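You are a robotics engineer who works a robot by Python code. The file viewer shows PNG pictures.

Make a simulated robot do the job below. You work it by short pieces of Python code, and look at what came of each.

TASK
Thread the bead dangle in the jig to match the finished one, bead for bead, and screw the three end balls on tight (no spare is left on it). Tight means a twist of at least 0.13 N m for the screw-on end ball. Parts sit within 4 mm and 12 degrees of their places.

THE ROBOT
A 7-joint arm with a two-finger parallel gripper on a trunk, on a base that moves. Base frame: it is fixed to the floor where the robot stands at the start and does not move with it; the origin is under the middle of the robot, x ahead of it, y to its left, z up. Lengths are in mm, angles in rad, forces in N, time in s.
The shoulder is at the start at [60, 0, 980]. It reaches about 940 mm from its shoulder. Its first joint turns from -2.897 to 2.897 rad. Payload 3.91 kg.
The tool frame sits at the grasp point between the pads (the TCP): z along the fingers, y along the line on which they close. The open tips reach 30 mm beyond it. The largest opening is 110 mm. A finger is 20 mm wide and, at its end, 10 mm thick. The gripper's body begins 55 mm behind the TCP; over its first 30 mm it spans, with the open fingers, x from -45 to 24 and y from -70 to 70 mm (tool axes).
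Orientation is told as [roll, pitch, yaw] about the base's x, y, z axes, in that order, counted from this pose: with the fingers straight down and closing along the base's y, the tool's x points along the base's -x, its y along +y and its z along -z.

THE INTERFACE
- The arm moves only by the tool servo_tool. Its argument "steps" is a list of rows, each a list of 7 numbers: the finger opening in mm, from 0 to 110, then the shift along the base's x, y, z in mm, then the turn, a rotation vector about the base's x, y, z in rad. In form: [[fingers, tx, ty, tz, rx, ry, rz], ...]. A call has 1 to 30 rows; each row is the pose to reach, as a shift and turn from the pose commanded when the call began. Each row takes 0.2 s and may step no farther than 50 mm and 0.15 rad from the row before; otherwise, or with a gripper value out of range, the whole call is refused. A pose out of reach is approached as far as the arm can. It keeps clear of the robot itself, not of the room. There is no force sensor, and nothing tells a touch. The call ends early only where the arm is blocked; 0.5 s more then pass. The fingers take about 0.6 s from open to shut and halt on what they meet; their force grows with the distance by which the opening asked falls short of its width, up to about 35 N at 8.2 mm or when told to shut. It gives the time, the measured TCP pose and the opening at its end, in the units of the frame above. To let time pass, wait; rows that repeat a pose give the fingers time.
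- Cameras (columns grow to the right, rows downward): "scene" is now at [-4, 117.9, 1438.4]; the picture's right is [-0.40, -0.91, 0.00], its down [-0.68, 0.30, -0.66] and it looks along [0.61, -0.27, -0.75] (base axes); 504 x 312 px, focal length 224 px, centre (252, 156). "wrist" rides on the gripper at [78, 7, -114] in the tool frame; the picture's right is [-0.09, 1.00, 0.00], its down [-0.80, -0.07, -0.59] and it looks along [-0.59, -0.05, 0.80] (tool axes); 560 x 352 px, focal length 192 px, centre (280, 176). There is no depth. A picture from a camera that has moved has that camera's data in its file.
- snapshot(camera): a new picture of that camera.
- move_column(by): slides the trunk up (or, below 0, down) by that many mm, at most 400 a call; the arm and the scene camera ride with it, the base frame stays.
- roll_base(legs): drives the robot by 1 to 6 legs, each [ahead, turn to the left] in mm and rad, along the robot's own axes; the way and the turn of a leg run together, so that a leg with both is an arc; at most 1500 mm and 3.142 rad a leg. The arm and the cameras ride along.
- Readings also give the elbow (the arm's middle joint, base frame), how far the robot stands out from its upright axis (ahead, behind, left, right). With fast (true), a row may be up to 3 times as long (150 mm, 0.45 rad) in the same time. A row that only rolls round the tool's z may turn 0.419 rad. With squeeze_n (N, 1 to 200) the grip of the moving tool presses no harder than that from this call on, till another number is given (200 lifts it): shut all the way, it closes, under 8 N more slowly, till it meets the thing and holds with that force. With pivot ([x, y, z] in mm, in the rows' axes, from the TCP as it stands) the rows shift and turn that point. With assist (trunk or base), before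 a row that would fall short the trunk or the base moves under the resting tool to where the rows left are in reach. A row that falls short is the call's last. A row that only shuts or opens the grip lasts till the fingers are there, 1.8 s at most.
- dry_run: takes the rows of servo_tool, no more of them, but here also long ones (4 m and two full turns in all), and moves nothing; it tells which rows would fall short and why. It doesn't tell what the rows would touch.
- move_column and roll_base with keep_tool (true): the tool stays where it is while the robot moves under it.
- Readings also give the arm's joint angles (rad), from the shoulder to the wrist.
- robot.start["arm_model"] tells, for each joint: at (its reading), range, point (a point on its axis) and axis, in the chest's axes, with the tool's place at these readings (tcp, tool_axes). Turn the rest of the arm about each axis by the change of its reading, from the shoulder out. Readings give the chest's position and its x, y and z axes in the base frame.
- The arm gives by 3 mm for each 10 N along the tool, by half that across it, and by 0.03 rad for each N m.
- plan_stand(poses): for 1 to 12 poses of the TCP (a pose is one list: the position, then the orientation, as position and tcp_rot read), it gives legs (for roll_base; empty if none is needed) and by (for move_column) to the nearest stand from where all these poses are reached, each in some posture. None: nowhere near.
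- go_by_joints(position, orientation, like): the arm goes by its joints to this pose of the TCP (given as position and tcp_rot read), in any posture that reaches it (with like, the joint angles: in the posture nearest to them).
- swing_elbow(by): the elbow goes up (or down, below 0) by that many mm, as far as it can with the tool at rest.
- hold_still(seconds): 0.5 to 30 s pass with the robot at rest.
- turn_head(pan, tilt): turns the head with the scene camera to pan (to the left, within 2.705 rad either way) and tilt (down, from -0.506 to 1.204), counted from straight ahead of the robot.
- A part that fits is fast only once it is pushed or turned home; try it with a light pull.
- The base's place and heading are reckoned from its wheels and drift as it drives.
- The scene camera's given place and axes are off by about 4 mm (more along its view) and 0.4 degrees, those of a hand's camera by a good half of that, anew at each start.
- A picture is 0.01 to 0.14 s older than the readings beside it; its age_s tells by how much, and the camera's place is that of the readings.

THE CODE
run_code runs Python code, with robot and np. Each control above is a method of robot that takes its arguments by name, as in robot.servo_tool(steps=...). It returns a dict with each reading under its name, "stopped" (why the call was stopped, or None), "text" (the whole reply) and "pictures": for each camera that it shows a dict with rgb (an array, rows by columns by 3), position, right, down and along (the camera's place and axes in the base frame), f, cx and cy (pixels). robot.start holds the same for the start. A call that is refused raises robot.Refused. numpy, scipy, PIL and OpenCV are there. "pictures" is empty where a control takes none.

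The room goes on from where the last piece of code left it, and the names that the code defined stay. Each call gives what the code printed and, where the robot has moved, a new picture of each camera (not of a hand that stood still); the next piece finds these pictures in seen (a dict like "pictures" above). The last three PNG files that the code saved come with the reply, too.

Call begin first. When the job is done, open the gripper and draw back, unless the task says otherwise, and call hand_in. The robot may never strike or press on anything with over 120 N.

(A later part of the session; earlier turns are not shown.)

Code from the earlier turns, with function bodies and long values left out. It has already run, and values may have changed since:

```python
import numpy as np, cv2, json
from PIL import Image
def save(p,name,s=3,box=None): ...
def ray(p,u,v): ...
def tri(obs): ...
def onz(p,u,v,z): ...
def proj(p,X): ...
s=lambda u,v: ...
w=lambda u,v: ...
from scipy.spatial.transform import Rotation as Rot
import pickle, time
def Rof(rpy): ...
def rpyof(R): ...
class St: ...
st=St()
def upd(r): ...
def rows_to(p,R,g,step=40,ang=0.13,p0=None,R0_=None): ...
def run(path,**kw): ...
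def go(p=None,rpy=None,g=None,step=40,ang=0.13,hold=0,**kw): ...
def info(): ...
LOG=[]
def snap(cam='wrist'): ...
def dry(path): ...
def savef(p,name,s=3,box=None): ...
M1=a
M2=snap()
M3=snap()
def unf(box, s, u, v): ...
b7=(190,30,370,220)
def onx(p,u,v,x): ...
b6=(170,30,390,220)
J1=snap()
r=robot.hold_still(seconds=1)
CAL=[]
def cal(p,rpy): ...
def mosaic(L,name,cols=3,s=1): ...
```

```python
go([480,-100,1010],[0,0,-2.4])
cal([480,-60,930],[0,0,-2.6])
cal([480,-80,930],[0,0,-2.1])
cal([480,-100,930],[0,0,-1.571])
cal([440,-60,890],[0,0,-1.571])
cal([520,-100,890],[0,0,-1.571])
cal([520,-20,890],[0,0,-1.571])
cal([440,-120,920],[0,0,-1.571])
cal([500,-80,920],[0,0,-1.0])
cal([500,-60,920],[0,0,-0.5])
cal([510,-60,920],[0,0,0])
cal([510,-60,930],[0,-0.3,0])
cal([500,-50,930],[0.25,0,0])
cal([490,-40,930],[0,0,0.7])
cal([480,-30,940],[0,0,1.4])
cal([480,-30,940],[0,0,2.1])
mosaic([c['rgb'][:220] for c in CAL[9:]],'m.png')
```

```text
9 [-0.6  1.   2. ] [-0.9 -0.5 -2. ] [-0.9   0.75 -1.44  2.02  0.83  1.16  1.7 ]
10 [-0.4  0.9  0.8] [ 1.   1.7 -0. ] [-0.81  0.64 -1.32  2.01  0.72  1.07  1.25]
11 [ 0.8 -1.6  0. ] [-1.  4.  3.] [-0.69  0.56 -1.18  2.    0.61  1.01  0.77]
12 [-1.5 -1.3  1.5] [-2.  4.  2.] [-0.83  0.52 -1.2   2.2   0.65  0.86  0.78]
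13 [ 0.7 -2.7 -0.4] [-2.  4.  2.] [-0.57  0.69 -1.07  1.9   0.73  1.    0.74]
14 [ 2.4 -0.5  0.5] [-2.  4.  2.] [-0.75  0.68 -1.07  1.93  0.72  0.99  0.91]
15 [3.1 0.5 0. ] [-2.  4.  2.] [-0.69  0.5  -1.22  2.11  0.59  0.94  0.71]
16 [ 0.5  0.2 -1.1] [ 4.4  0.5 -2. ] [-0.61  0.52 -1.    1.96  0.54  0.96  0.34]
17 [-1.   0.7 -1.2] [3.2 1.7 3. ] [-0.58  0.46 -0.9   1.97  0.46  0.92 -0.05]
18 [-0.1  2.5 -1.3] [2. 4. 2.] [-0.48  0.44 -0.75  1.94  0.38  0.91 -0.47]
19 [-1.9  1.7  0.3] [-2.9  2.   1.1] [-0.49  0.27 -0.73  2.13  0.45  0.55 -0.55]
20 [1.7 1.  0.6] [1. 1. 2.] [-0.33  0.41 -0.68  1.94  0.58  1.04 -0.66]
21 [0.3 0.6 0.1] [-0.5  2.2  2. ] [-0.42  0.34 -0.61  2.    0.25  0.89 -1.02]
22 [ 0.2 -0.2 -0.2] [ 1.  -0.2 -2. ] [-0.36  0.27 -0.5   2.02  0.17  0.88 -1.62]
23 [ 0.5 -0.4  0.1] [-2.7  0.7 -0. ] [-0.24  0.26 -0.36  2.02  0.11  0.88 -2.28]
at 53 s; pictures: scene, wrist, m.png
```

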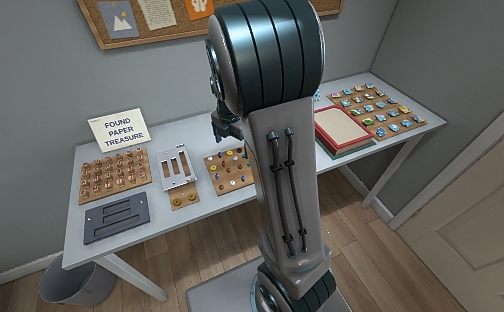

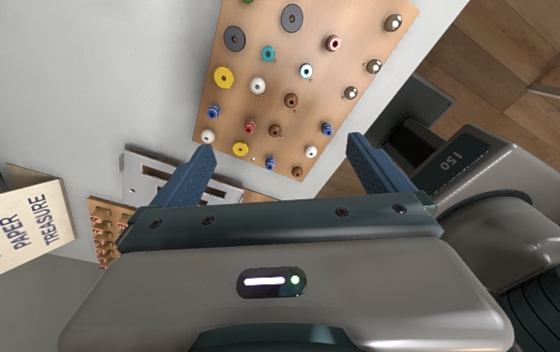

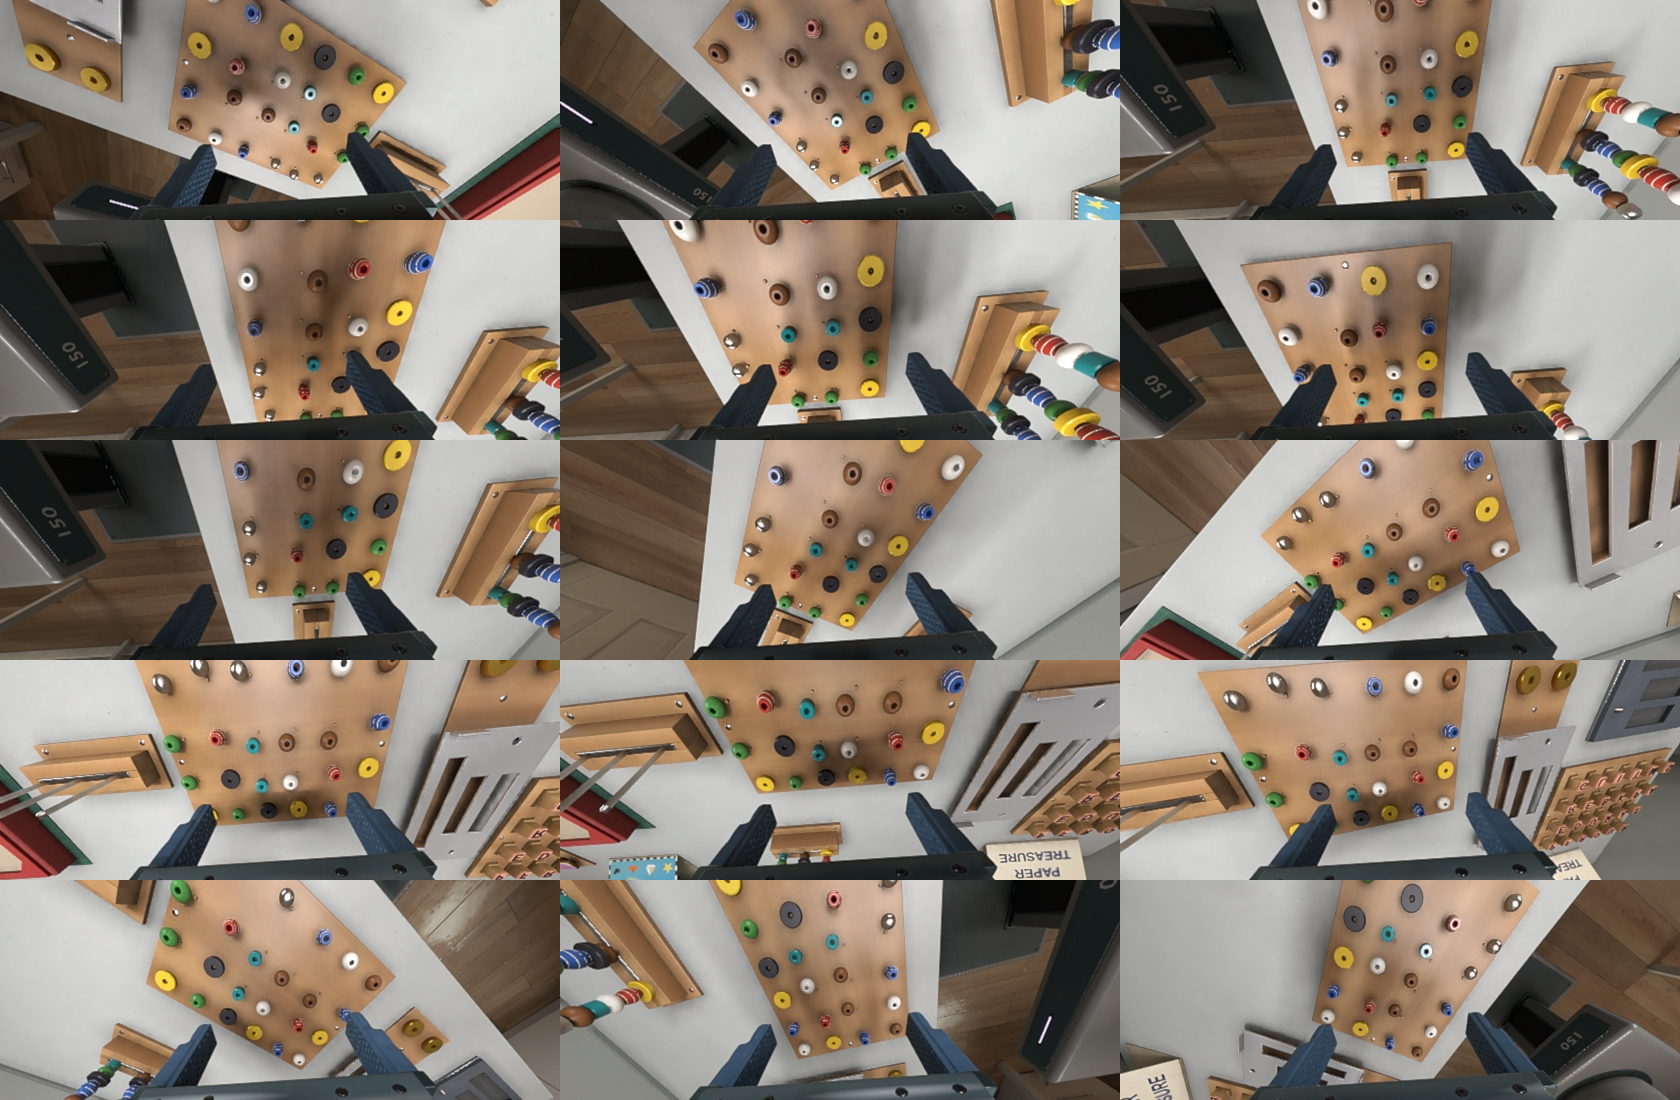

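```python
def projN(p,X):
    r=np.asarray(X,float)-p['position'];z=r@p['along']
    return np.stack([p['cx']+p['f']*(r@p['right'])/z,p['cy']+p['f']*(r@p['down'])/z],-1)
def samp(p,uv):
    return cv2.remap(p['rgb'],(uv[...,0]-0.5).astype(np.float32),(uv[...,1]-0.5).astype(np.float32),cv2.INTER_CUBIC)
def rect(p,z,x0,x1,y0,y1,s=4):
    xs=np.arange(x1,x0,-1/s)-0.5/s; ys=np.arange(y1,y0,-1/s)-0.5/s
    X=np.stack(np.meshgrid(xs,ys,indexing='ij')+[np.full((len(xs),len(ys)),z)],-1) if False else np.stack([*np.meshgrid(xs,ys,indexing='ij'),np.full((len(xs),len(ys)),z)],-1)
    return samp(p,projN(p,X))
ims=[rect(CAL[i],810,380,590,-190,80,3) for i in (20,14,9,21)]
mosaic(ims,'m.png',2)
a=CAL[13]; print(a['position'],a['tp'], a['tR'].T@(a['position']-a['tp']), a['tR'].T@a['right'],a['tR'].T@a['along'])
for a in CAL[:6]: print(np.round(a['tR'].T@(a['position']-a['tp']),2), np.round(1000*a['tR'].T@a['right'],1),np.round(1000*a['tR'].T@a['along'],1),a['f'])
```

```text
[ 527.9  -24.2 1003.2] [ 520.7 -102.7  889.6] [  78.26    6.89 -113.79] [-0.09  1.   -0.  ] [-0.59 -0.05  0.81]
[  77.68    5.18 -112.97] [-89.7 995.9   1.7] [-591.3  -54.8  804.6] 191.7
[  77.68    5.78 -113.37] [-89.5 996.    3.6] [-592.8  -56.2  803.4] 191.7
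[  77.55    7.39 -112.42] [-91.9 995.8   0.4] [-591.5  -54.9  804.5] 191.7
[  76.06    6.58 -115.27] [-89.2 996.1  -0.1] [-589.1  -52.7  806.4] 191.7
[  74.78    7.4  -114.2 ] [-88.5 996.1   2.3] [-592.6  -54.5  803.7] 191.7
[  76.55    5.92 -113.7 ] [-89.7 995.9   1. ] [-591.5  -54.1  804.5] 191.7
at 53 s; pictures: m.png
```

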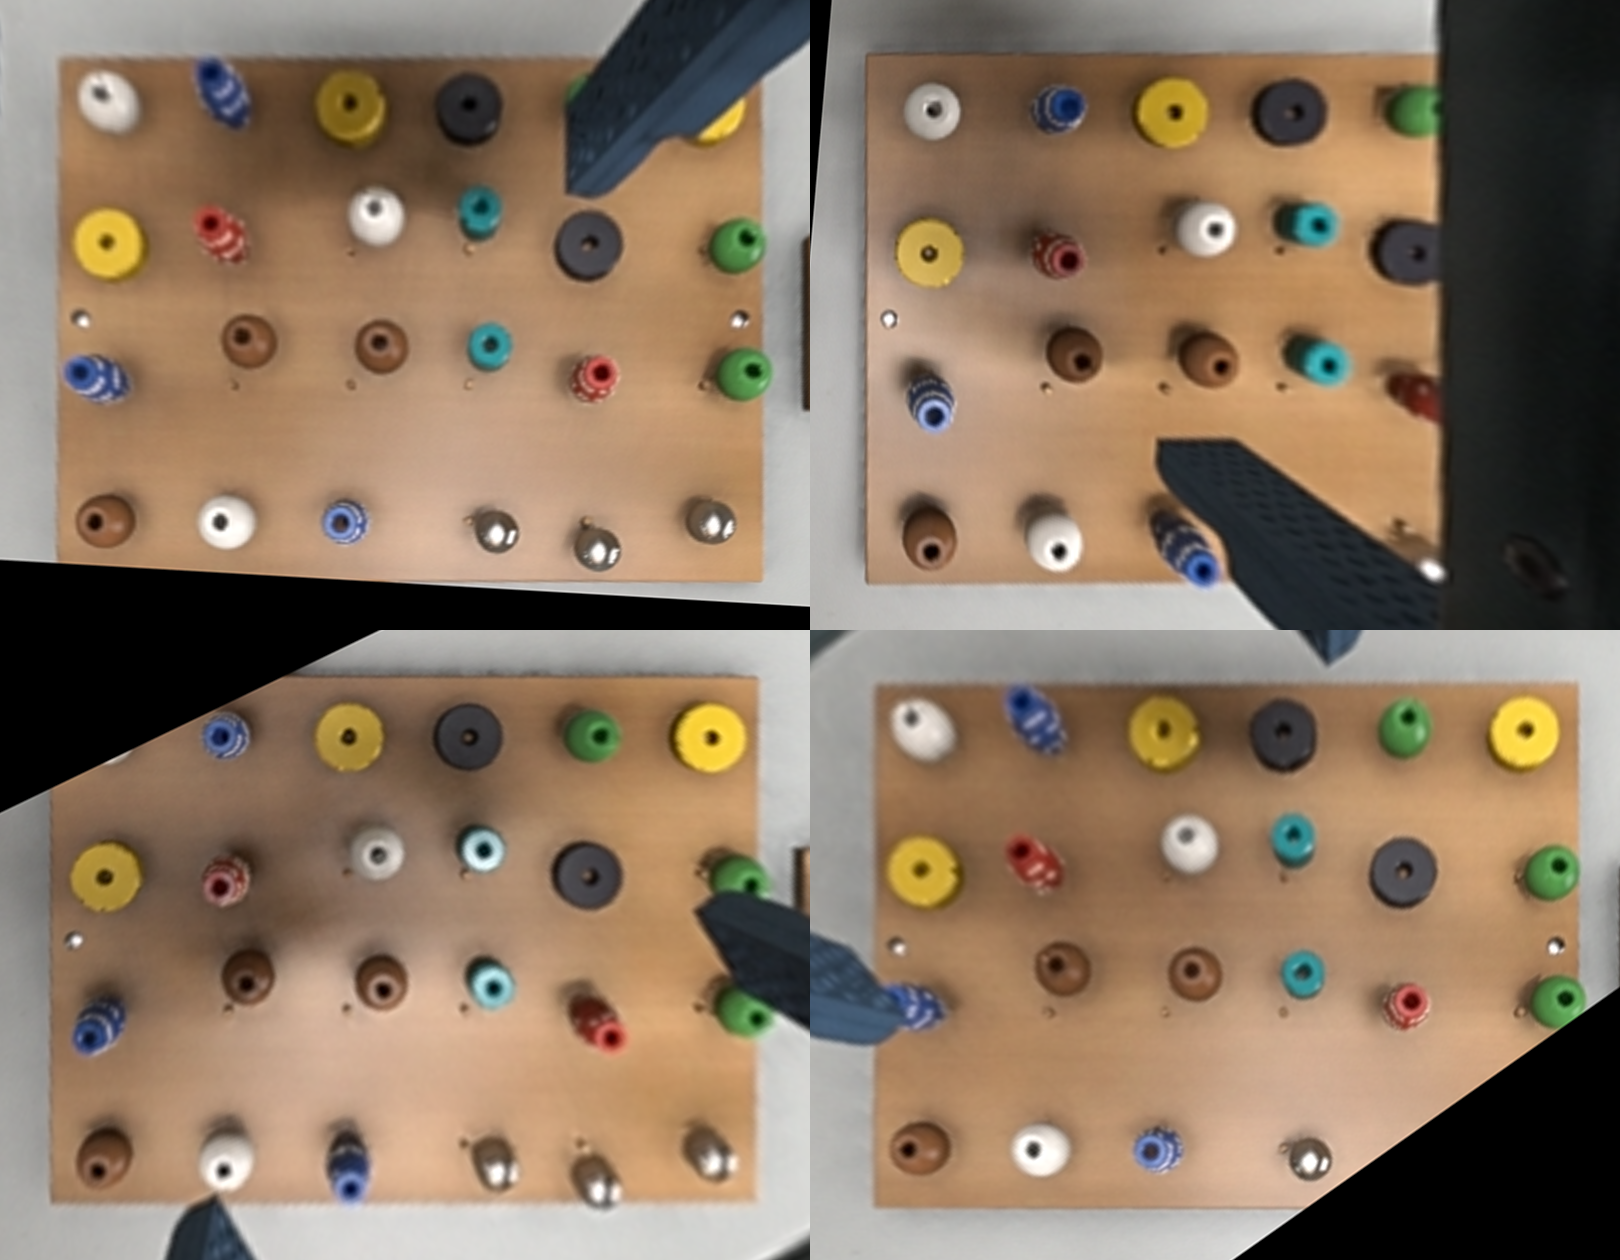

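```python
go([480,-60,940],[0,0,0]); go([480,-60,920],[0,0,-1.0])
go([480,-100,920],[0,0,-1.571]); info()
for i in range(5):
    a=snap(); 
    r=robot.hold_still(seconds=0.5); upd(r); print(r['time'],st.mp,r['tcp_rot'],np.round(st.mR.T@(a['position']-st.mp),2),a['position'],a['age_s'],r['chest position'])
for d in ([0.5,0,0],[0.5,0,0],[0.5,0,0],[0.5,0,0],[-0.5,0,0],[-0.5,0,0],[-0.5,0,0],[-0.5,0,0],[0,0.5,0],[0,0.5,0],[0,0.5,0],[0,-0.5,0],[0,-0.5,0],[0,-0.5,0]):
    go(st.p+d,hold=2); m0=st.mp.copy(); r=robot.hold_still(seconds=0.7); upd(r); a=snap(); print(st.p,m0,st.mp,r['tcp_rot'],a['position'])
```

```text
t 60.2 cmd [ 480. -100.  920.] meas [480.  -98.9 920. ] rot [-0.002, 0.002, -1.573] w 109.9 J [-0.644, 0.529, -1.105, 2.011, 0.581, 0.965, 0.812]
60.7 [479.6 -98.8 920.2] [-0.002, 0.002, -1.571] [  78.83    7.66 -113.86] [ 487.5  -20.2 1034.2] 0.027 [1.0, -0.6, 979.4]
61.2 [479.6 -98.8 920.2] [-0.002, 0.002, -1.571] [  78.93    7.16 -114.06] [ 487.   -20.1 1034.4] 0.035 [0.9, -0.6, 979.4]
61.7 [479.6 -98.8 920.2] [-0.002, 0.002, -1.571] [  78.03    7.66 -113.16] [ 487.5  -21.  1033.5] 0.043 [1.0, -0.6, 979.4]
62.2 [479.6 -98.8 920.2] [-0.002, 0.002, -1.571] [  78.03    7.66 -113.16] [ 487.5  -21.  1033.5] 0.018 [1.0, -0.6, 979.4]
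62.7 [479.6 -98.8 920.2] [-0.002, 0.002, -1.571] [  78.03    7.66 -113.16] [ 487.5  -21.  1033.5] 0.026 [1.0, -0.6, 979.4]
[ 480.5 -100.   920. ] [480.5 -99.1 920.1] [480.6 -99.  919. ] [-0.002, 0.002, -1.571] [ 489.5  -19.9 1033.7]
[ 481. -100.  920.] [480.4 -99.3 920. ] [480.4 -99.2 920.1] [-0.002, 0.002, -1.571] [ 488.7  -21.7 1033.5]
[ 481.5 -100.   920. ] [480.4 -99.3 920. ] [480.4 -99.3 920.1] [-0.002, 0.002, -1.571] [ 488.7  -21.8 1033.5]
[ 482. -100.  920.] [ 481.2 -100.7  920.2] [ 481.2 -100.7  920.3] [-0.002, 0.002, -1.571] [ 489.2  -21.9 1033.1]
[ 481.5 -100.   920. ] [ 481.2 -100.7  920.3] [ 481.2 -100.7  920.3] [-0.002, 0.002, -1.571] [ 489.2  -21.9 1033.1]
[ 481. -100.  920.] [ 481.2 -100.7  920.3] [ 481.2 -100.7  920.3] [-0.002, 0.002, -1.571] [ 489.2  -21.9 1033.1]
[ 480.5 -100.   920. ] [480.9 -98.6 920.4] [480.9 -98.6 920.4] [-0.002, 0.002, -1.571] [ 488.9  -21.1 1032.4]
[ 480. -100.  920.] [480.5 -98.7 920.2] [480.4 -98.7 920.2] [-0.002, 0.002, -1.571] [ 486.4  -20.7 1032.6]
[480.  -99.5 920. ] [480.3 -98.1 920.4] [480.3 -98.1 920.4] [-0.002, 0.002, -1.571] [ 486.6  -21.7 1034. ]
[480. -99. 920.] [480.3 -98.1 920.4] [480.3 -98.1 920.4] [-0.002, 0.002, -1.571] [ 486.6  -21.7 1034. ]
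[480.  -98.5 920. ] [479.4 -97.2 918.3] [479.5 -97.2 918.3] [-0.002, 0.002, -1.571] [ 487.7  -20.9 1034. ]
[480. -99. 920.] [479.5 -97.2 918.3] [479.5 -97.2 918.3] [-0.002, 0.002, -1.571] [ 487.7  -20.9 1034. ]
[480.  -99.5 920. ] [ 479.7 -100.3  918.3] [ 479.7 -100.2  918.3] [-0.002, 0.002, -1.571] [ 487.2  -22.2 1033.9]
[ 480. -100.  920.] [481.5 -99.4 919.2] [481.6 -99.3 919.2] [-0.002, 0.002, -1.571] [ 487.5  -21.3 1033. ]
at 82 s; pictures: scene, wrist
```

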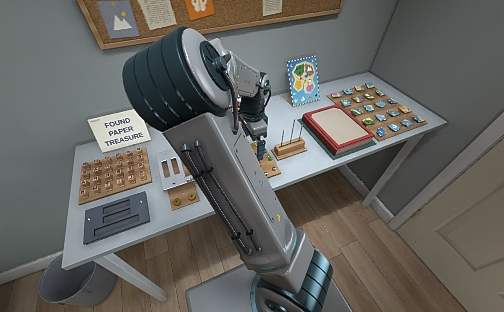

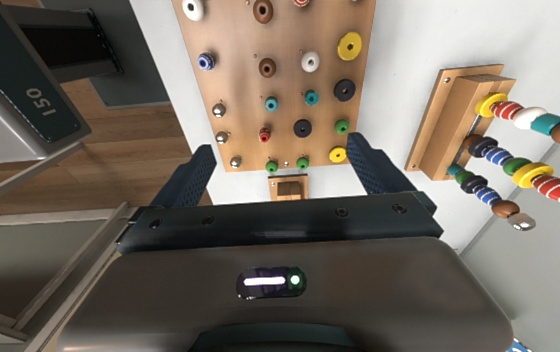

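```python
from scipy.optimize import least_squares
from scipy.ndimage import map_coordinates, gaussian_filter
import scipy.sparse as sp
F=191.7
def camR(p): 
    M=np.array([p['right'],p['down'],p['along']]).T
    U,_,Vt=np.linalg.svd(M); return U@Vt
# nominal hand-eye (average over pictures)
HE_R=Rot.from_matrix([a['tR'].T@camR(a) for a in LOG]).mean().as_matrix()
HE_t=np.mean([a['tR'].T@(a['position']-a['tp']) for a in LOG],0); print(HE_t, np.std([a['tR'].T@(a['position']-a['tp']) for a in LOG],0)); print(np.round(HE_R,4))
def pj(Rc,pc,X,f=F,k1=0.):
    r=(X-pc)@Rc; xy=r[...,:2]/r[...,2:3]
    if k1: xy=xy*(1+k1*(xy**2).sum(-1,keepdims=True))
    return xy*f+np.array([280.,176.])
# static gripper mask
stack=np.array([c['rgb'] for c in CAL]).astype(float)
GM=np.zeros((352,560),np.uint8)
cv2.fillPoly(GM,[np.array([(0,352),(50,335),(95,255),(112,240),(135,203),(146,200),(177,162),(188,158),(200,141),(213,140),(220,160),(204,202),(362,190),(343,153),(345,129),(360,129),(375,146),(384,146),(418,188),(430,188),(448,232),(475,260),(520,340),(520,352)])],1)
SH={'white':['sph',8.8,16.5],'brown':['sph',8.5,15.8],'green':['sph',8.1,15],'teal':['cyl',6.8,13.5],'yellow':['cyl',11,7.3],'black':['cyl',10.7,8.5],'red':['oval',7,23],'blue':['oval',7,23],'ball':['cap',7,14]}
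def profile(kind,R,H):
    if kind=='sph':
        z=np.linspace(0,H,41); r=np.sqrt(np.maximum(R*R-(z-H/2)**2,0))
    elif kind=='cyl':
        b=0.8; z=np.array([0,b*.3,b,H-b,H-b*.3,H]); r=np.array([R-b,R-b*.3,R,R,R-b*.3,R-b])
    elif kind=='oval':
        z=np.linspace(0,H,41); r=R*np.sqrt(1-(1-0.58**2)*((z-H/2)/(H/2))**2)
    elif kind=='cap':
        t=np.linspace(0,np.pi/2,20); z=np.r_[0,0.6,H-R+R*np.sin(t)]; r=np.r_[R-0.6,R,R*np.cos(t)]
    return r,z
TH=np.linspace(0,2*np.pi,120,endpoint=False)
def surf(kind,R,H):
    r,z=profile(kind,R,H)
    return np.stack([np.outer(r,np.cos(TH)),np.outer(r,np.sin(TH)),np.outer(z,np.ones_like(TH))],-1).reshape(-1,3)
def fimg(p):
    if 'fi' not in p: p['fi']=gaussian_filter(p['rgb'].astype(float),(0.5,0.5,0))
    return p['fi']
def edge(p,uv,n,rng=2.5,minc=8,mask=GM):
    im=fimg(p); s=np.arange(-rng-0.5,rng+0.51,0.25)
    pts=uv[:,None,:]+s[None,:,None]*n[:,None,:]
    v=np.stack([map_coordinates(im[...,c],[pts[...,1]-0.5,pts[...,0]-0.5],order=3 if False else 1,mode='nearest') for c in range(3)],-1)
    d=v[:,4:]-v[:,:-4]; sm=s[2:-2]
    lum=d.mean(-1,keepdims=True); g=np.sqrt(((d-lum)**2).sum(-1)*2.5+lum[...,0]**2*1.5)
    k=(g*np.exp(-(sm/(1.5*rng))**2)).argmax(1); i=np.arange(len(k))
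    w=np.maximum(g-0.5*g[i,k][:,None],0)*(np.abs(sm[None]-sm[k][:,None])<=1.3)
    off=(w*sm).sum(1)/np.maximum(w.sum(1),1e-9)
    ok=(g[i,k]>minc)&(k>0)&(k<len(sm)-1)&(uv[:,0]>4)&(uv[:,0]<556)&(uv[:,1]>4)&(uv[:,1]<348)
    if mask is not None: ok&=mask[np.clip(uv[:,1].astype(int),0,351),np.clip(uv[:,0].astype(int),0,559)]==0
    return uv+off[:,None]*n, ok, g[i,k]
def silh(Rc,pc,Xw,nd=28,f=F,k1=0.):
    uv=pj(Rc,pc,Xw,f,k1); a=np.linspace(0,2*np.pi,nd,endpoint=False)+0.05; n=np.stack([np.cos(a),np.sin(a)],1)
    k=(uv@n.T).argmax(0); return k,uv[k],n
B={'whiteA':(555.7,43.3),'blueA':(555,4.3),'yellowA':(554,-36.7),'blackA':(554,-76.3),'greenA':(555,-117.5),'yellowB':(554.5,-156.5),
'yellowC':(508.7,43.7),'redA':(508,5),'whiteB':(516.5,-45.3),'tealA':(517,-80),'blackB':(508,-116),'greenB':(508,-166),
'blueB':(462.5,45),'brownA':(475,-2.7),'brownB':(474,-47),'tealB':(473.5,-83),'redB':(462.5,-117.5),'greenC':(464.5,-168),
'brownC':(415.7,45),'whiteC':(415.5,4.5),'blueC':(415.5,-35.5),'ballA':(413,-85),'ballB':(407,-118.5),'ballC':(416,-157)}
B={k:np.array(v,float) for k,v in B.items()}
names=list(B); types=list(SH)
VI=[CAL[i] for i in list(range(9,24))+[0,1,2,8]]
for a in CAL:
    a['Rc']=camR(a); a['pc']=np.array(a['position'],float)
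    # averaged tool pose from both readings
    a['TR']=Rot.from_matrix([a['tR'],camR(a)@HE_R.T]).mean().as_matrix(); a['Tp']=(a['tp']+a['position']-a['TR']@HE_t)/2
    a['Rc']=a['TR']@HE_R; a['pc']=a['Tp']+a['TR']@HE_t
G=dict(zt=803.,f=F,k1=0.,her=np.zeros(3),het=np.zeros(3))
TC=np.array([[571,60.5],[571,-174],[396,-174],[396,60.5]],float)
def overlay(a,pts,name,s=3,box=(0,0,560,220)):
    im=cv2.resize(a['rgb'][box[1]:box[3],box[0]:box[2]],None,fx=s,fy=s,interpolation=cv2.INTER_CUBIC)
    for P_,col in pts:
        for u,v in P_:
            if np.isfinite(u) and abs(u)<5000 and abs(v)<5000: cv2.circle(im,(int(((u-box[0])*s-0.5)*16),int(((v-box[1])*s-0.5)*16)),20,col,-1,cv2.LINE_AA,4)
    if name: Image.fromarray(im).save(name)
    return im
def measure(rng):
    obs=[]
    for vi,a in enumerate(VI):
        for bi,nm in enumerate(names):
            k_,R,H=SH[nm[:-1]]; L=surf(k_,R,H); c=np.r_[B[nm],G['zt']]
            if ((c-a['pc'])@a['Rc'])[2]<60: continue
            k,uv,n=silh(a['Rc'],a['pc'],L+c,f=G['f'],k1=G['k1']); q,ok,g=edge(a,uv,n,rng)
            if ok.sum()<18: continue
            for j in np.where(ok)[0]: obs.append((vi,bi,types.index(nm[:-1]),L[k[j],0]/R,L[k[j],1]/R,L[k[j],2]/H,*q[j],*n[j]))
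    return np.array(obs)
def BA(obs,fitshape=True,fitf=False):
    nv,nb,nt=len(VI),len(names),len(types)
    vi,bi,ti=obs[:,:3].astype(int).T
    x0=np.r_[np.zeros(nv*6),np.array([B[n] for n in names]).ravel(),np.array([SH[t][1:] for t in types]).ravel(),G['zt'],G['f'],G['k1']*100,G['her']*100,G['het']]
    Rc0=np.array([a['Rc'] for a in VI]); pc0=np.array([a['pc'] for a in VI]); TR=np.array([a['TR'] for a in VI]); Tp=np.array([a['Tp'] for a in VI])
    o1=nv*6;o2=o1+nb*2;o3=o2+nt*2
    def un(x):
        v=x[:o1].reshape(-1,6); return Rc0@Rot.from_rotvec(v[:,:3]/100).as_matrix(),pc0+v[:,3:],x[o1:o2].reshape(-1,2),x[o2:o3].reshape(-1,2),x[o3:]
    def rob(r,c): return np.sign(r)*c*np.sqrt(np.log1p((r/c)**2))
    def fun(x):
        Rc,pc,b,s,g=un(x)
        X=np.c_[b[bi]+obs[:,3:5]*s[ti,0:1],g[0]+obs[:,5]*s[ti,1]]
        r=np.einsum('ni,nij->nj',X-pc[vi],Rc[vi]); xy=r[:,:2]/r[:,2:]; xy=xy*(1+g[2]/100*(xy**2).sum(1,keepdims=True))
        e=((xy*g[1]+[280,176]-obs[:,6:8])*obs[:,8:10]).sum(1)
        Rh=HE_R@Rot.from_rotvec(g[3:6]/100).as_matrix(); th=HE_t+g[6:9]
        Rt=Rc@Rh.T; pt=pc-Rt@th
        er=Rot.from_matrix(Rt@TR.transpose(0,2,1)).as_rotvec()/0.002; ep=(pt-Tp)/0.6
        return np.r_[rob(e,0.4)/0.6,np.c_[er,ep].ravel(),g[3:6]/0.5,g[6:9]/2.5,(g[1]-F)/(3 if fitf else 0.001),g[2]/(3 if fitf else 0.001),(x[o2:o3]-x0[o2:o3])*(0.3 if fitshape else 100)]
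    n=len(obs); m=len(fun(x0)); S_=sp.lil_matrix((m,len(x0)),dtype=int); ar=np.arange(n)
    for j in range(6): S_[ar,vi*6+j]=1
    for j in range(2): S_[ar,o1+bi*2+j]=1; S_[ar,o2+ti*2+j]=1
    S_[:n,o3:o3+3]=1
    for v in range(nv): S_[n+v*6:n+v*6+6,v*6:v*6+6]=1
    S_[n:n+nv*6+8,o3:]=1
    for j in range(nt*2): S_[n+nv*6+8+j,o2+j]=1
    from scipy.optimize._numdiff import approx_derivative, group_columns
    S_=S_.tocsr(); grp=group_columns(S_); x=x0.copy()
    for it in range(8):
        r=fun(x); J=approx_derivative(fun,x,method='2-point',abs_step=1e-5,f0=r,sparsity=(S_,grp)); A=(J.T@J).toarray()
        dx=-np.linalg.solve(A+1e-6*np.eye(len(x)),J.T@r); stp=1
        while (fun(x+stp*dx)**2).sum()>(r**2).sum() and stp>0.05: stp/=2
        x=x+stp*dx
    r=fun(x); Rc,pc,b,s,g=un(x)
    for i,a in enumerate(VI): a['Rc']=Rc[i]; a['pc']=pc[i]
    for i,nm in enumerate(names): B[nm]=b[i].copy()
    for i,t in enumerate(types): SH[t][1:]=list(s[i])
    G.update(zt=g[0],f=g[1],k1=g[2]/100,her=g[3:6]/100,het=g[6:9].copy())
    pr=r[n:n+nv*6].reshape(-1,6)
    print(n,'med',np.median(np.abs(r[:n]))*0.6,'pose rms',pr.std(0)*[2,2,2,.6,.6,.6],g,'sd',np.sqrt(np.diag(np.linalg.inv(A+1e-6*np.eye(len(x)))))[o3:])
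t0=time.time()
for rng,fs in ((4,False),(3,False),(2.5,True),(2,True),(1.5,True)):
    BA(measure(rng),fs)
print(time.time()-t0); print(SH)
a=VI[4]; pts=[]
for nm in names: pts.append((silh(a['Rc'],a['pc'],surf(*SH[nm[:-1]])+np.r_[B[nm],G['zt']])[1],(255,0,255)))
overlay(a,pts,'w.png',6,(110,0,360,200))
```

```text
[  77.65    6.98 -113.75] [0.98 0.95 1.05]
[[-0.09 -0.8  -0.59]
 [ 1.   -0.07 -0.05]
 [ 0.   -0.59  0.8 ]]
9064 med 0.3326505180840643 pose rms [1.66 0.6  0.97 0.48 1.2  0.52] [803.68 191.7   -0.    -0.31   0.02   0.27   1.12   0.07   1.17] sd [1.44 0.   0.   0.1  0.13 0.15 0.28 0.27 1.42]
9074 med 0.2676298425709239 pose rms [1.29 0.63 1.03 0.42 0.9  0.4 ] [805.7  191.7   -0.    -0.44   0.09   0.27   0.89   0.05   1.5 ] sd [1.44 0.   0.   0.09 0.13 0.15 0.27 0.26 1.42]
9016 med 0.16849052027148023 pose rms [0.78 0.86 0.94 0.34 0.46 0.31] [809.86 191.7    0.    -0.62   0.17   0.23   0.51   0.02   1.67] sd [1.46 0.   0.   0.09 0.13 0.14 0.27 0.25 1.41]
9146 med 0.1563420109369549 pose rms [0.83 0.61 0.56 0.32 0.43 0.24] [810.67 191.7    0.    -0.54   0.22   0.2    0.31  -0.     1.47] sd [1.46 0.   0.   0.09 0.13 0.14 0.27 0.25 1.41]
9169 med 0.1443278963308821 pose rms [0.67 0.59 0.39 0.35 0.42 0.26] [810.96 191.7    0.    -0.54   0.21   0.2    0.27   0.03   1.44] sd [1.46 0.   0.   0.08 0.12 0.14 0.26 0.24 1.41]
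11.349497556686401
{'white': ['sph', np.float64(8.186568387372162), np.float64(15.185749393140613)], 'brown': ['sph', np.float64(8.669303229344747), np.float64(12.595835480382108)], 'green': ['sph', np.float64(8.392804120600998), np.float64(11.69387945807563)], 'teal': ['cyl', np.float64(6.513894760467136), np.float64(11.29857323992876)], 'yellow': ['cyl', np.float64(10.129783716932845), np.float64(7.379483491550324)], 'black': ['cyl', np.float64(10.946384317462272), np.float64(5.475603277608807)], 'red': ['oval', np.float64(6.586866209859523), np.float64(21.21543961256387)], 'blue': ['oval', np.float64(6.763959384184355), np.float64(22.705855456297908)], 'ball': ['cap', np.float64(6.9779513519142276), np.float64(7.970203300088895)]}
at 82 s; pictures: w.png
```

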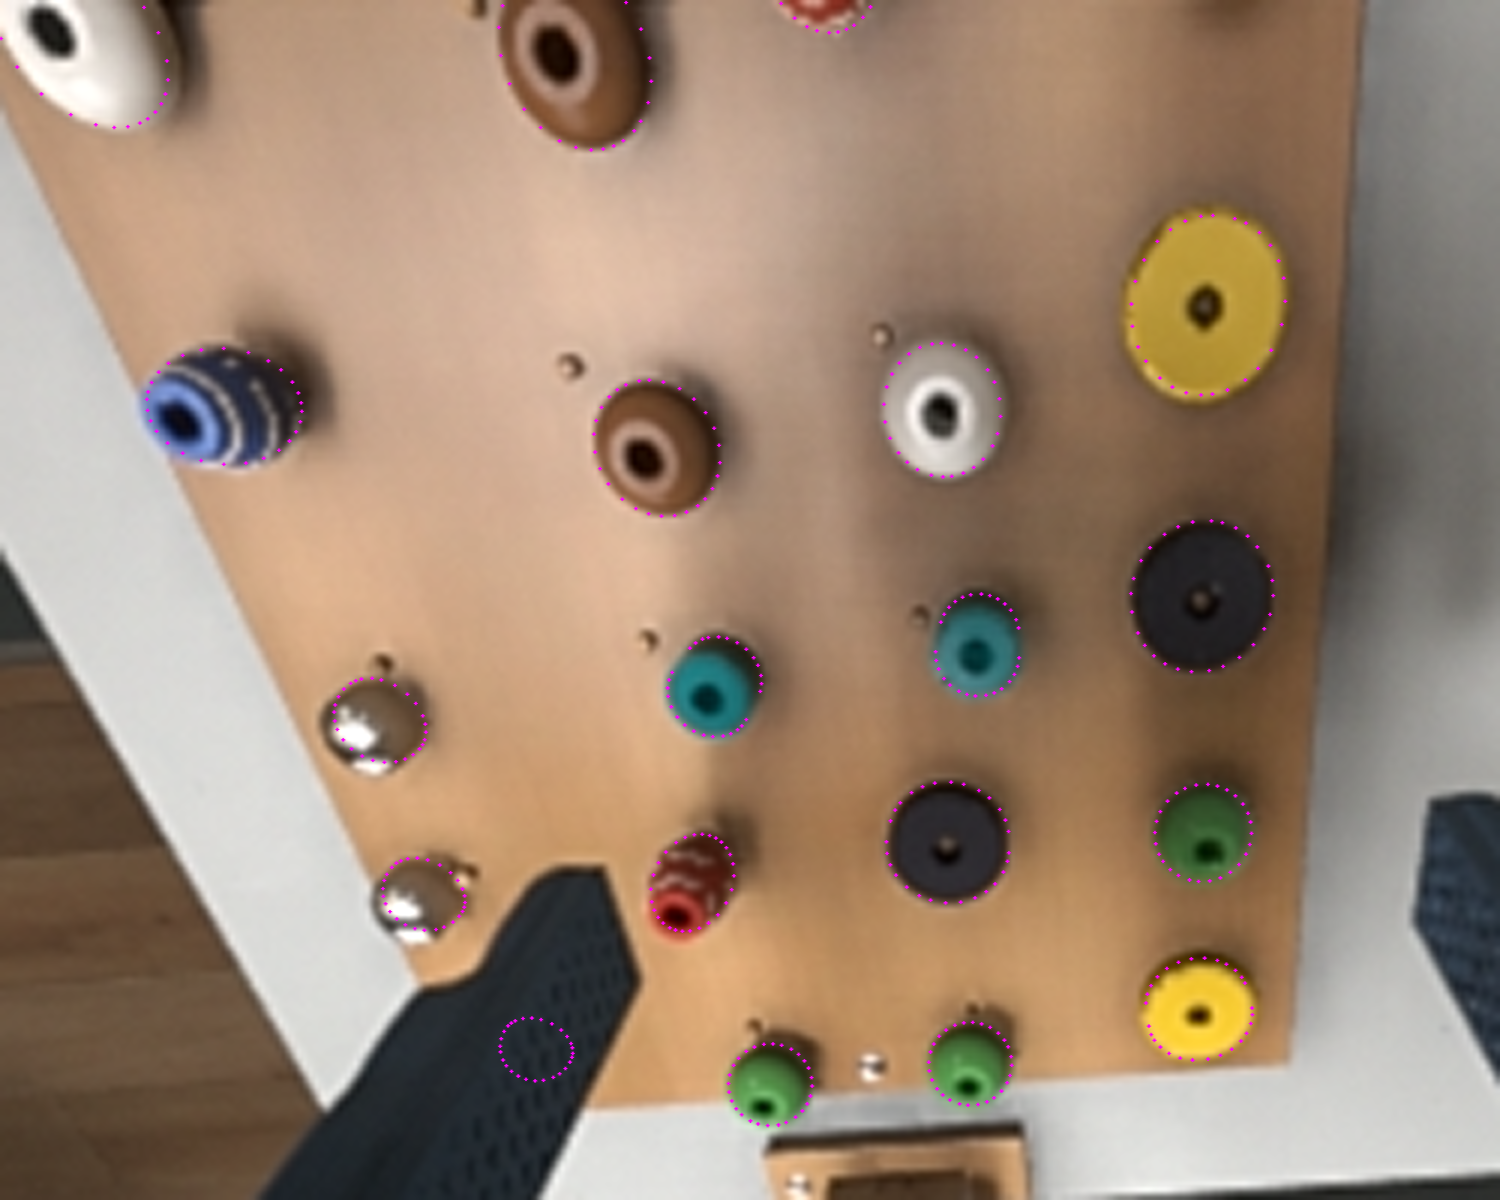

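```python
def edgeP(p,uv,n,rng,pol,minc=10,mask=GM):
    # pol: rgb weight vector; finds max of pol.d(rgb)/dn
    im=fimg(p)@np.array(pol,float); s=np.arange(-rng-0.5,rng+0.51,0.25)
    pts=uv[:,None,:]+s[None,:,None]*n[:,None,:]
    v=map_coordinates(im,[pts[...,1]-0.5,pts[...,0]-0.5],order=1,mode='nearest')
    g=v[:,4:]-v[:,:-4]; sm=s[2:-2]
    k=(g*np.exp(-(sm/(1.5*rng))**2)).argmax(1); i=np.arange(len(k))
    w=np.maximum(g-0.5*g[i,k][:,None],0)*(np.abs(sm[None]-sm[k][:,None])<=1.3)
    off=(w*sm).sum(1)/np.maximum(w.sum(1),1e-9)
    ok=(g[i,k]>minc)&(k>0)&(k<len(sm)-1)&(uv[:,0]>4)&(uv[:,0]<556)&(uv[:,1]>4)&(uv[:,1]<348)
    if mask is not None: ok&=mask[np.clip(uv[:,1].astype(int),0,351),np.clip(uv[:,0].astype(int),0,559)]==0
    return uv+off[:,None]*n, ok, g[i,k]
LUM=np.array([1,1,1])/3
CIRC=np.stack([np.cos(TH),np.sin(TH),0*TH],1)
def findhole(a,c,rh=2.3,search=4,mask=GM):
    uv0=pj(a['Rc'],a['pc'],c,G['f'],G['k1'])
    if not(8<uv0[0]<552 and 8<uv0[1]<215): return None
    k,uv,n=silh(a['Rc'],a['pc'],CIRC*rh+c,16,G['f'],G['k1'])
    im=fimg(a)@LUM; ds=np.arange(-search,search+.01,0.5); D=np.stack(np.meshgrid(ds,ds),-1).reshape(-1,2)
    def S_(P_): P_=P_[None]+D[:,None]; return map_coordinates(im,[P_[...,1]-.5,P_[...,0]-.5],order=1,mode='nearest')
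    sc=np.log(S_(uv+n*1.0)+15)-np.log(S_(uv-n*0.8)+15); sc=np.sort(sc,1)[:,:11].mean(1); j=sc.argmax()
    if sc[j]<0.12: return None
    q,ok,g=edgeP(a,uv+D[j],n,1.3,LUM,5,mask)
    if ok.sum()<14: return None
    e=((q-uv)*n).sum(1)[ok]; A=np.c_[n[ok],np.ones(ok.sum())]; s=np.linalg.lstsq(A,e,rcond=None)[0]
    return uv0+s[:2], s[2], (A@s-e).std(), sc[j]
HT={'white':15.5,'brown':15,'green':14.5,'teal':13,'yellow':7,'red':22,'blue':22,'black':8}
for a in CAL: a['Rc']=a['TR']@HE_R; a['pc']=a['Tp']+a['TR']@HE_t
G=dict(zt=807.,f=F,k1=0.,her=np.zeros(3),het=np.zeros(3))
HP={nm:np.r_[B[nm],807+HT[nm[:-1]]] for nm in names if nm[:-1] in HT and nm[:-1]!='black'}
hn=list(HP); TRAY=np.array([483.5,-57,87.5,117.5,0.,807.])
def traypts(T,e,t):
    c,s=np.cos(T[4]/100),np.sin(T[4]/100); lx=np.where(e<2,np.where(e==0,1,-1)*T[2],t*T[2]); ly=np.where(e<2,t*T[3],np.where(e==2,1,-1)*T[3])
    return np.stack([T[0]+c*lx-s*ly,T[1]+s*lx+c*ly,T[5]+0*lx],-1)
def meas2(search,rng):
    ho=[];to=[]
    for vi,a in enumerate(VI):
        for hi,nm in enumerate(hn):
            r=findhole(a,HP[nm],search=search)
            if r is not None and r[2]<0.35: ho.append((vi,hi,*r[0],r[1]*np.linalg.norm(HP[nm]-a['pc'])/F))
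        for e in range(4):
            t=np.linspace(-.96,.96,24); E=np.full(24,e); X=traypts(TRAY,E,t)
            out=np.array([[1,0,0],[-1,0,0],[0,1,0],[0,-1,0]][e]); 
            if (a['pc']-X[0])@out>3: continue
            uv=pj(a['Rc'],a['pc'],X,G['f'],G['k1']); d=pj(a['Rc'],a['pc'],traypts(TRAY,E,t+.01),G['f'],G['k1'])-uv; n=np.c_[-d[:,1],d[:,0]]; n/=np.linalg.norm(n,axis=1)[:,None]
            n*=np.sign(((pj(a['Rc'],a['pc'],X+out,G['f'],G['k1'])-uv)*n).sum(1))[:,None]
            q,ok,g=edgeP(a,uv,n,rng,[0,0,1],20)
            for j in np.where(ok)[0]: to.append((vi,e,t[j],*q[j],*n[j]))
    return np.array(ho),np.array(to)
def rob(r,c): return np.sign(r)*c*np.sqrt(np.log1p((r/c)**2))
def BA2(ho,to,fitf=False):
    global TRAY
    nv=len(VI); o1=nv*6;o2=o1+len(hn)*3;o3=o2+6
    x0=np.r_[np.zeros(o1),np.array([HP[n] for n in hn]).ravel(),TRAY,G['f'],G['k1']*100,G['her']*100,G['het']]
    Rc0=np.array([a['Rc'] for a in VI]); pc0=np.array([a['pc'] for a in VI]); TR=np.array([a['TR'] for a in VI]); Tp=np.array([a['Tp'] for a in VI])
    hv,hi=ho[:,:2].astype(int).T; tv,te=to[:,:2].astype(int).T
    def fun(x,ret=False):
        v=x[:o1].reshape(-1,6); Rc=Rc0@Rot.from_rotvec(v[:,:3]/100).as_matrix(); pc=pc0+v[:,3:]; H=x[o1:o2].reshape(-1,3); T=x[o2:o3]; g=x[o3:]
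        def P_(X,vi):
            r=np.einsum('ni,nij->nj',X-pc[vi],Rc[vi]); xy=r[:,:2]/r[:,2:]; return xy*(1+g[1]/100*(xy**2).sum(1,keepdims=True))*g[0]+[280,176]
        e1=(P_(H[hi],hv)-ho[:,2:4]).ravel(); e2=((P_(traypts(T,te,to[:,2]),tv)-to[:,3:5])*to[:,5:7]).sum(1)
        Rh=HE_R@Rot.from_rotvec(g[2:5]/100).as_matrix(); Rt=Rc@Rh.T; pt=pc-Rt@(HE_t+g[5:8])
        er=Rot.from_matrix(Rt@TR.transpose(0,2,1)).as_rotvec(); ep=pt-Tp
        if ret: return Rc,pc,H,T,g,e1,e2,er,ep
        return np.r_[rob(e1,0.3)/0.2,rob(e2,0.3)/0.4,(er/0.0015).ravel(),(ep/0.7).ravel(),g[2:5]/0.5,g[5:8]/2,(g[0]-F)/(3 if fitf else .001),g[1]/(3 if fitf else .001)]
    s=least_squares(fun,x0,method='trf',max_nfev=12)
    Rc,pc,H,T,g,e1,e2,er,ep=fun(s.x,True)
    for i,a in enumerate(VI): a['Rc']=Rc[i];a['pc']=pc[i]
    for i,n in enumerate(hn): HP[n]=H[i].copy()
    TRAY=T.copy(); G.update(f=g[0],k1=g[1]/100,her=g[2:5]/100,het=g[5:8].copy(),zt=T[5])
    print(len(ho),len(to),'med',np.median(abs(e1)).round(3),np.median(abs(e2)).round(3),'pose',er.std(0)*1000,ep.std(0),'tray',T,'g',g,'sd',np.sqrt(np.diag(np.linalg.inv(s.jac.T@s.jac)))[o3:])
t0=time.time()
for se,rng,ff in ((5,4,False),(3,2.5,False),(2,1.5,False),(1.5,1.5,True)):
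    ho,to=meas2(se,rng); BA2(ho,to,ff)
print(time.time()-t0)
for i,n in enumerate(hn): m=ho[:,1]==i; print(n,HP[n],'h',round(HP[n][2]-TRAY[5],2),m.sum(),'rh',round(2.3+np.median(ho[m,4]),2))
```

```text
265 935 med 0.063 0.084 pose [0.47 0.26 0.54] [0.4  0.44 0.38] tray [484.55 -56.89  88.16 118.11  -0.11 808.67] g [191.7   -0.    -0.56   0.21   0.14   0.32   0.19   1.06] sd [0.   0.   0.07 0.12 0.15 0.26 0.24 1.39]
264 936 med 0.059 0.085 pose [0.54 0.27 0.55] [0.41 0.43 0.38] tray [484.56 -56.91  88.15 118.11  -0.11 808.67] g [191.7   -0.    -0.58   0.2    0.14   0.37   0.2    1.09] sd [0.   0.   0.06 0.12 0.15 0.25 0.24 1.39]
264 932 med 0.059 0.083 pose [0.53 0.27 0.55] [0.41 0.43 0.38] tray [484.56 -56.91  88.15 118.11  -0.12 808.67] g [191.7   -0.    -0.58   0.2    0.14   0.37   0.2    1.08] sd [0.   0.   0.06 0.12 0.15 0.25 0.24 1.39]
264 931 med 0.058 0.084 pose [0.52 0.27 0.55] [0.41 0.43 0.38] tray [484.56 -56.91  88.17 118.13  -0.11 808.58] g [191.83  -0.    -0.58   0.21   0.14   0.46   0.2    1.04] sd [0.25 0.05 0.07 0.12 0.15 0.3  0.24 1.39]
15.350533246994019
whiteA [551.99  39.53 824.29] h 15.71 10 rh 2.19
blueA [552.01   1.17 833.77] h 25.19 13 rh 2.53
yellowA [552.03 -37.76 817.47] h 8.88 18 rh 2.35
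greenA [ 552.26 -116.04  824.26] h 15.67 14 rh 2.24
yellowB [ 551.83 -154.69  817.55] h 8.97 10 rh 2.24
yellowC [507.13  40.45 817.24] h 8.65 11 rh 2.35
redA [507.04   1.38 833.38] h 24.8 14 rh 2.42
whiteB [515.12 -46.63 824.41] h 15.82 17 rh 2.3
tealA [516.29 -80.13 822.37] h 13.78 17 rh 2.3
greenB [ 505.62 -163.19  824.46] h 15.87 13 rh 2.25
blueB [462.06  40.19 833.75] h 25.16 10 rh 2.44
brownA [474.96  -5.62 824.33] h 15.75 16 rh 2.41
brownB [473.18 -48.32 824.37] h 15.78 18 rh 2.29
tealB [472.96 -83.18 822.28] h 13.7 18 rh 2.31
redB [ 461.78 -115.66  833.83] h 25.25 17 rh 2.45
greenC [ 464.13 -164.94  824.64] h 16.06 15 rh 2.19
brownC [417.06  40.48 824.41] h 15.83 9 rh 2.38
whiteC [416.98   1.47 824.19] h 15.6 9 rh 2.13
blueC [416.94 -37.59 833.58] h 24.99 15 rh 2.46
at 82 s; pictures: none, as the robot has not moved
```

```python
G['f']=191.7;G['k1']=0.
HR=HE_R@Rot.from_rotvec(G['her']).as_matrix(); Ht=HE_t+G['het']
def prep(a):
    a['TR']=Rot.from_matrix([a['tR'],camR(a)@HE_R.T]).mean().as_matrix(); a['Tp']=(a['tp']+a['position']-a['TR']@HE_t)/2
    a['Rc']=a['TR']@HR; a['pc']=a['Tp']+a['TR']@Ht; return a
for a in LOG:
    if not any(a is v for v in VI): prep(a)
def rect2(p,z,x0,x1,y0,y1,s=4):
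    xs=np.arange(x1,x0,-1/s)-0.5/s; ys=np.arange(y1,y0,-1/s)-0.5/s
    X=np.stack([*np.meshgrid(xs,ys,indexing='ij'),np.full((len(xs),len(ys)),z)],-1)
    return samp(p,pj(p['Rc'],p['pc'],X))
def ray2(a,u,v):
    d=a['Rc']@np.array([(u-280)/F,(v-176)/F,1]); return a['pc'],d/np.linalg.norm(d)
def tri2(obs):
    A=np.zeros((3,3));b=np.zeros(3);rs=[ray2(*x) for x in obs]
    for o,d in rs: M=np.eye(3)-np.outer(d,d);A+=M;b+=M@o
    X=np.linalg.solve(A,b); return X,np.round([np.linalg.norm(np.cross(d,X-o)) for o,d in rs],2)
def onz2(a,u,v,z): o,d=ray2(a,u,v); return o+d*(z-o[2])/d[2]
ims=[rect2(a,z,440,530,-335,-180,4) for a in (CAL[0],CAL[1],CAL[8],J1) for z in (810,843)]
mosaic(ims,'m.png',2)
```

```text
at 82 s; pictures: m.png
```

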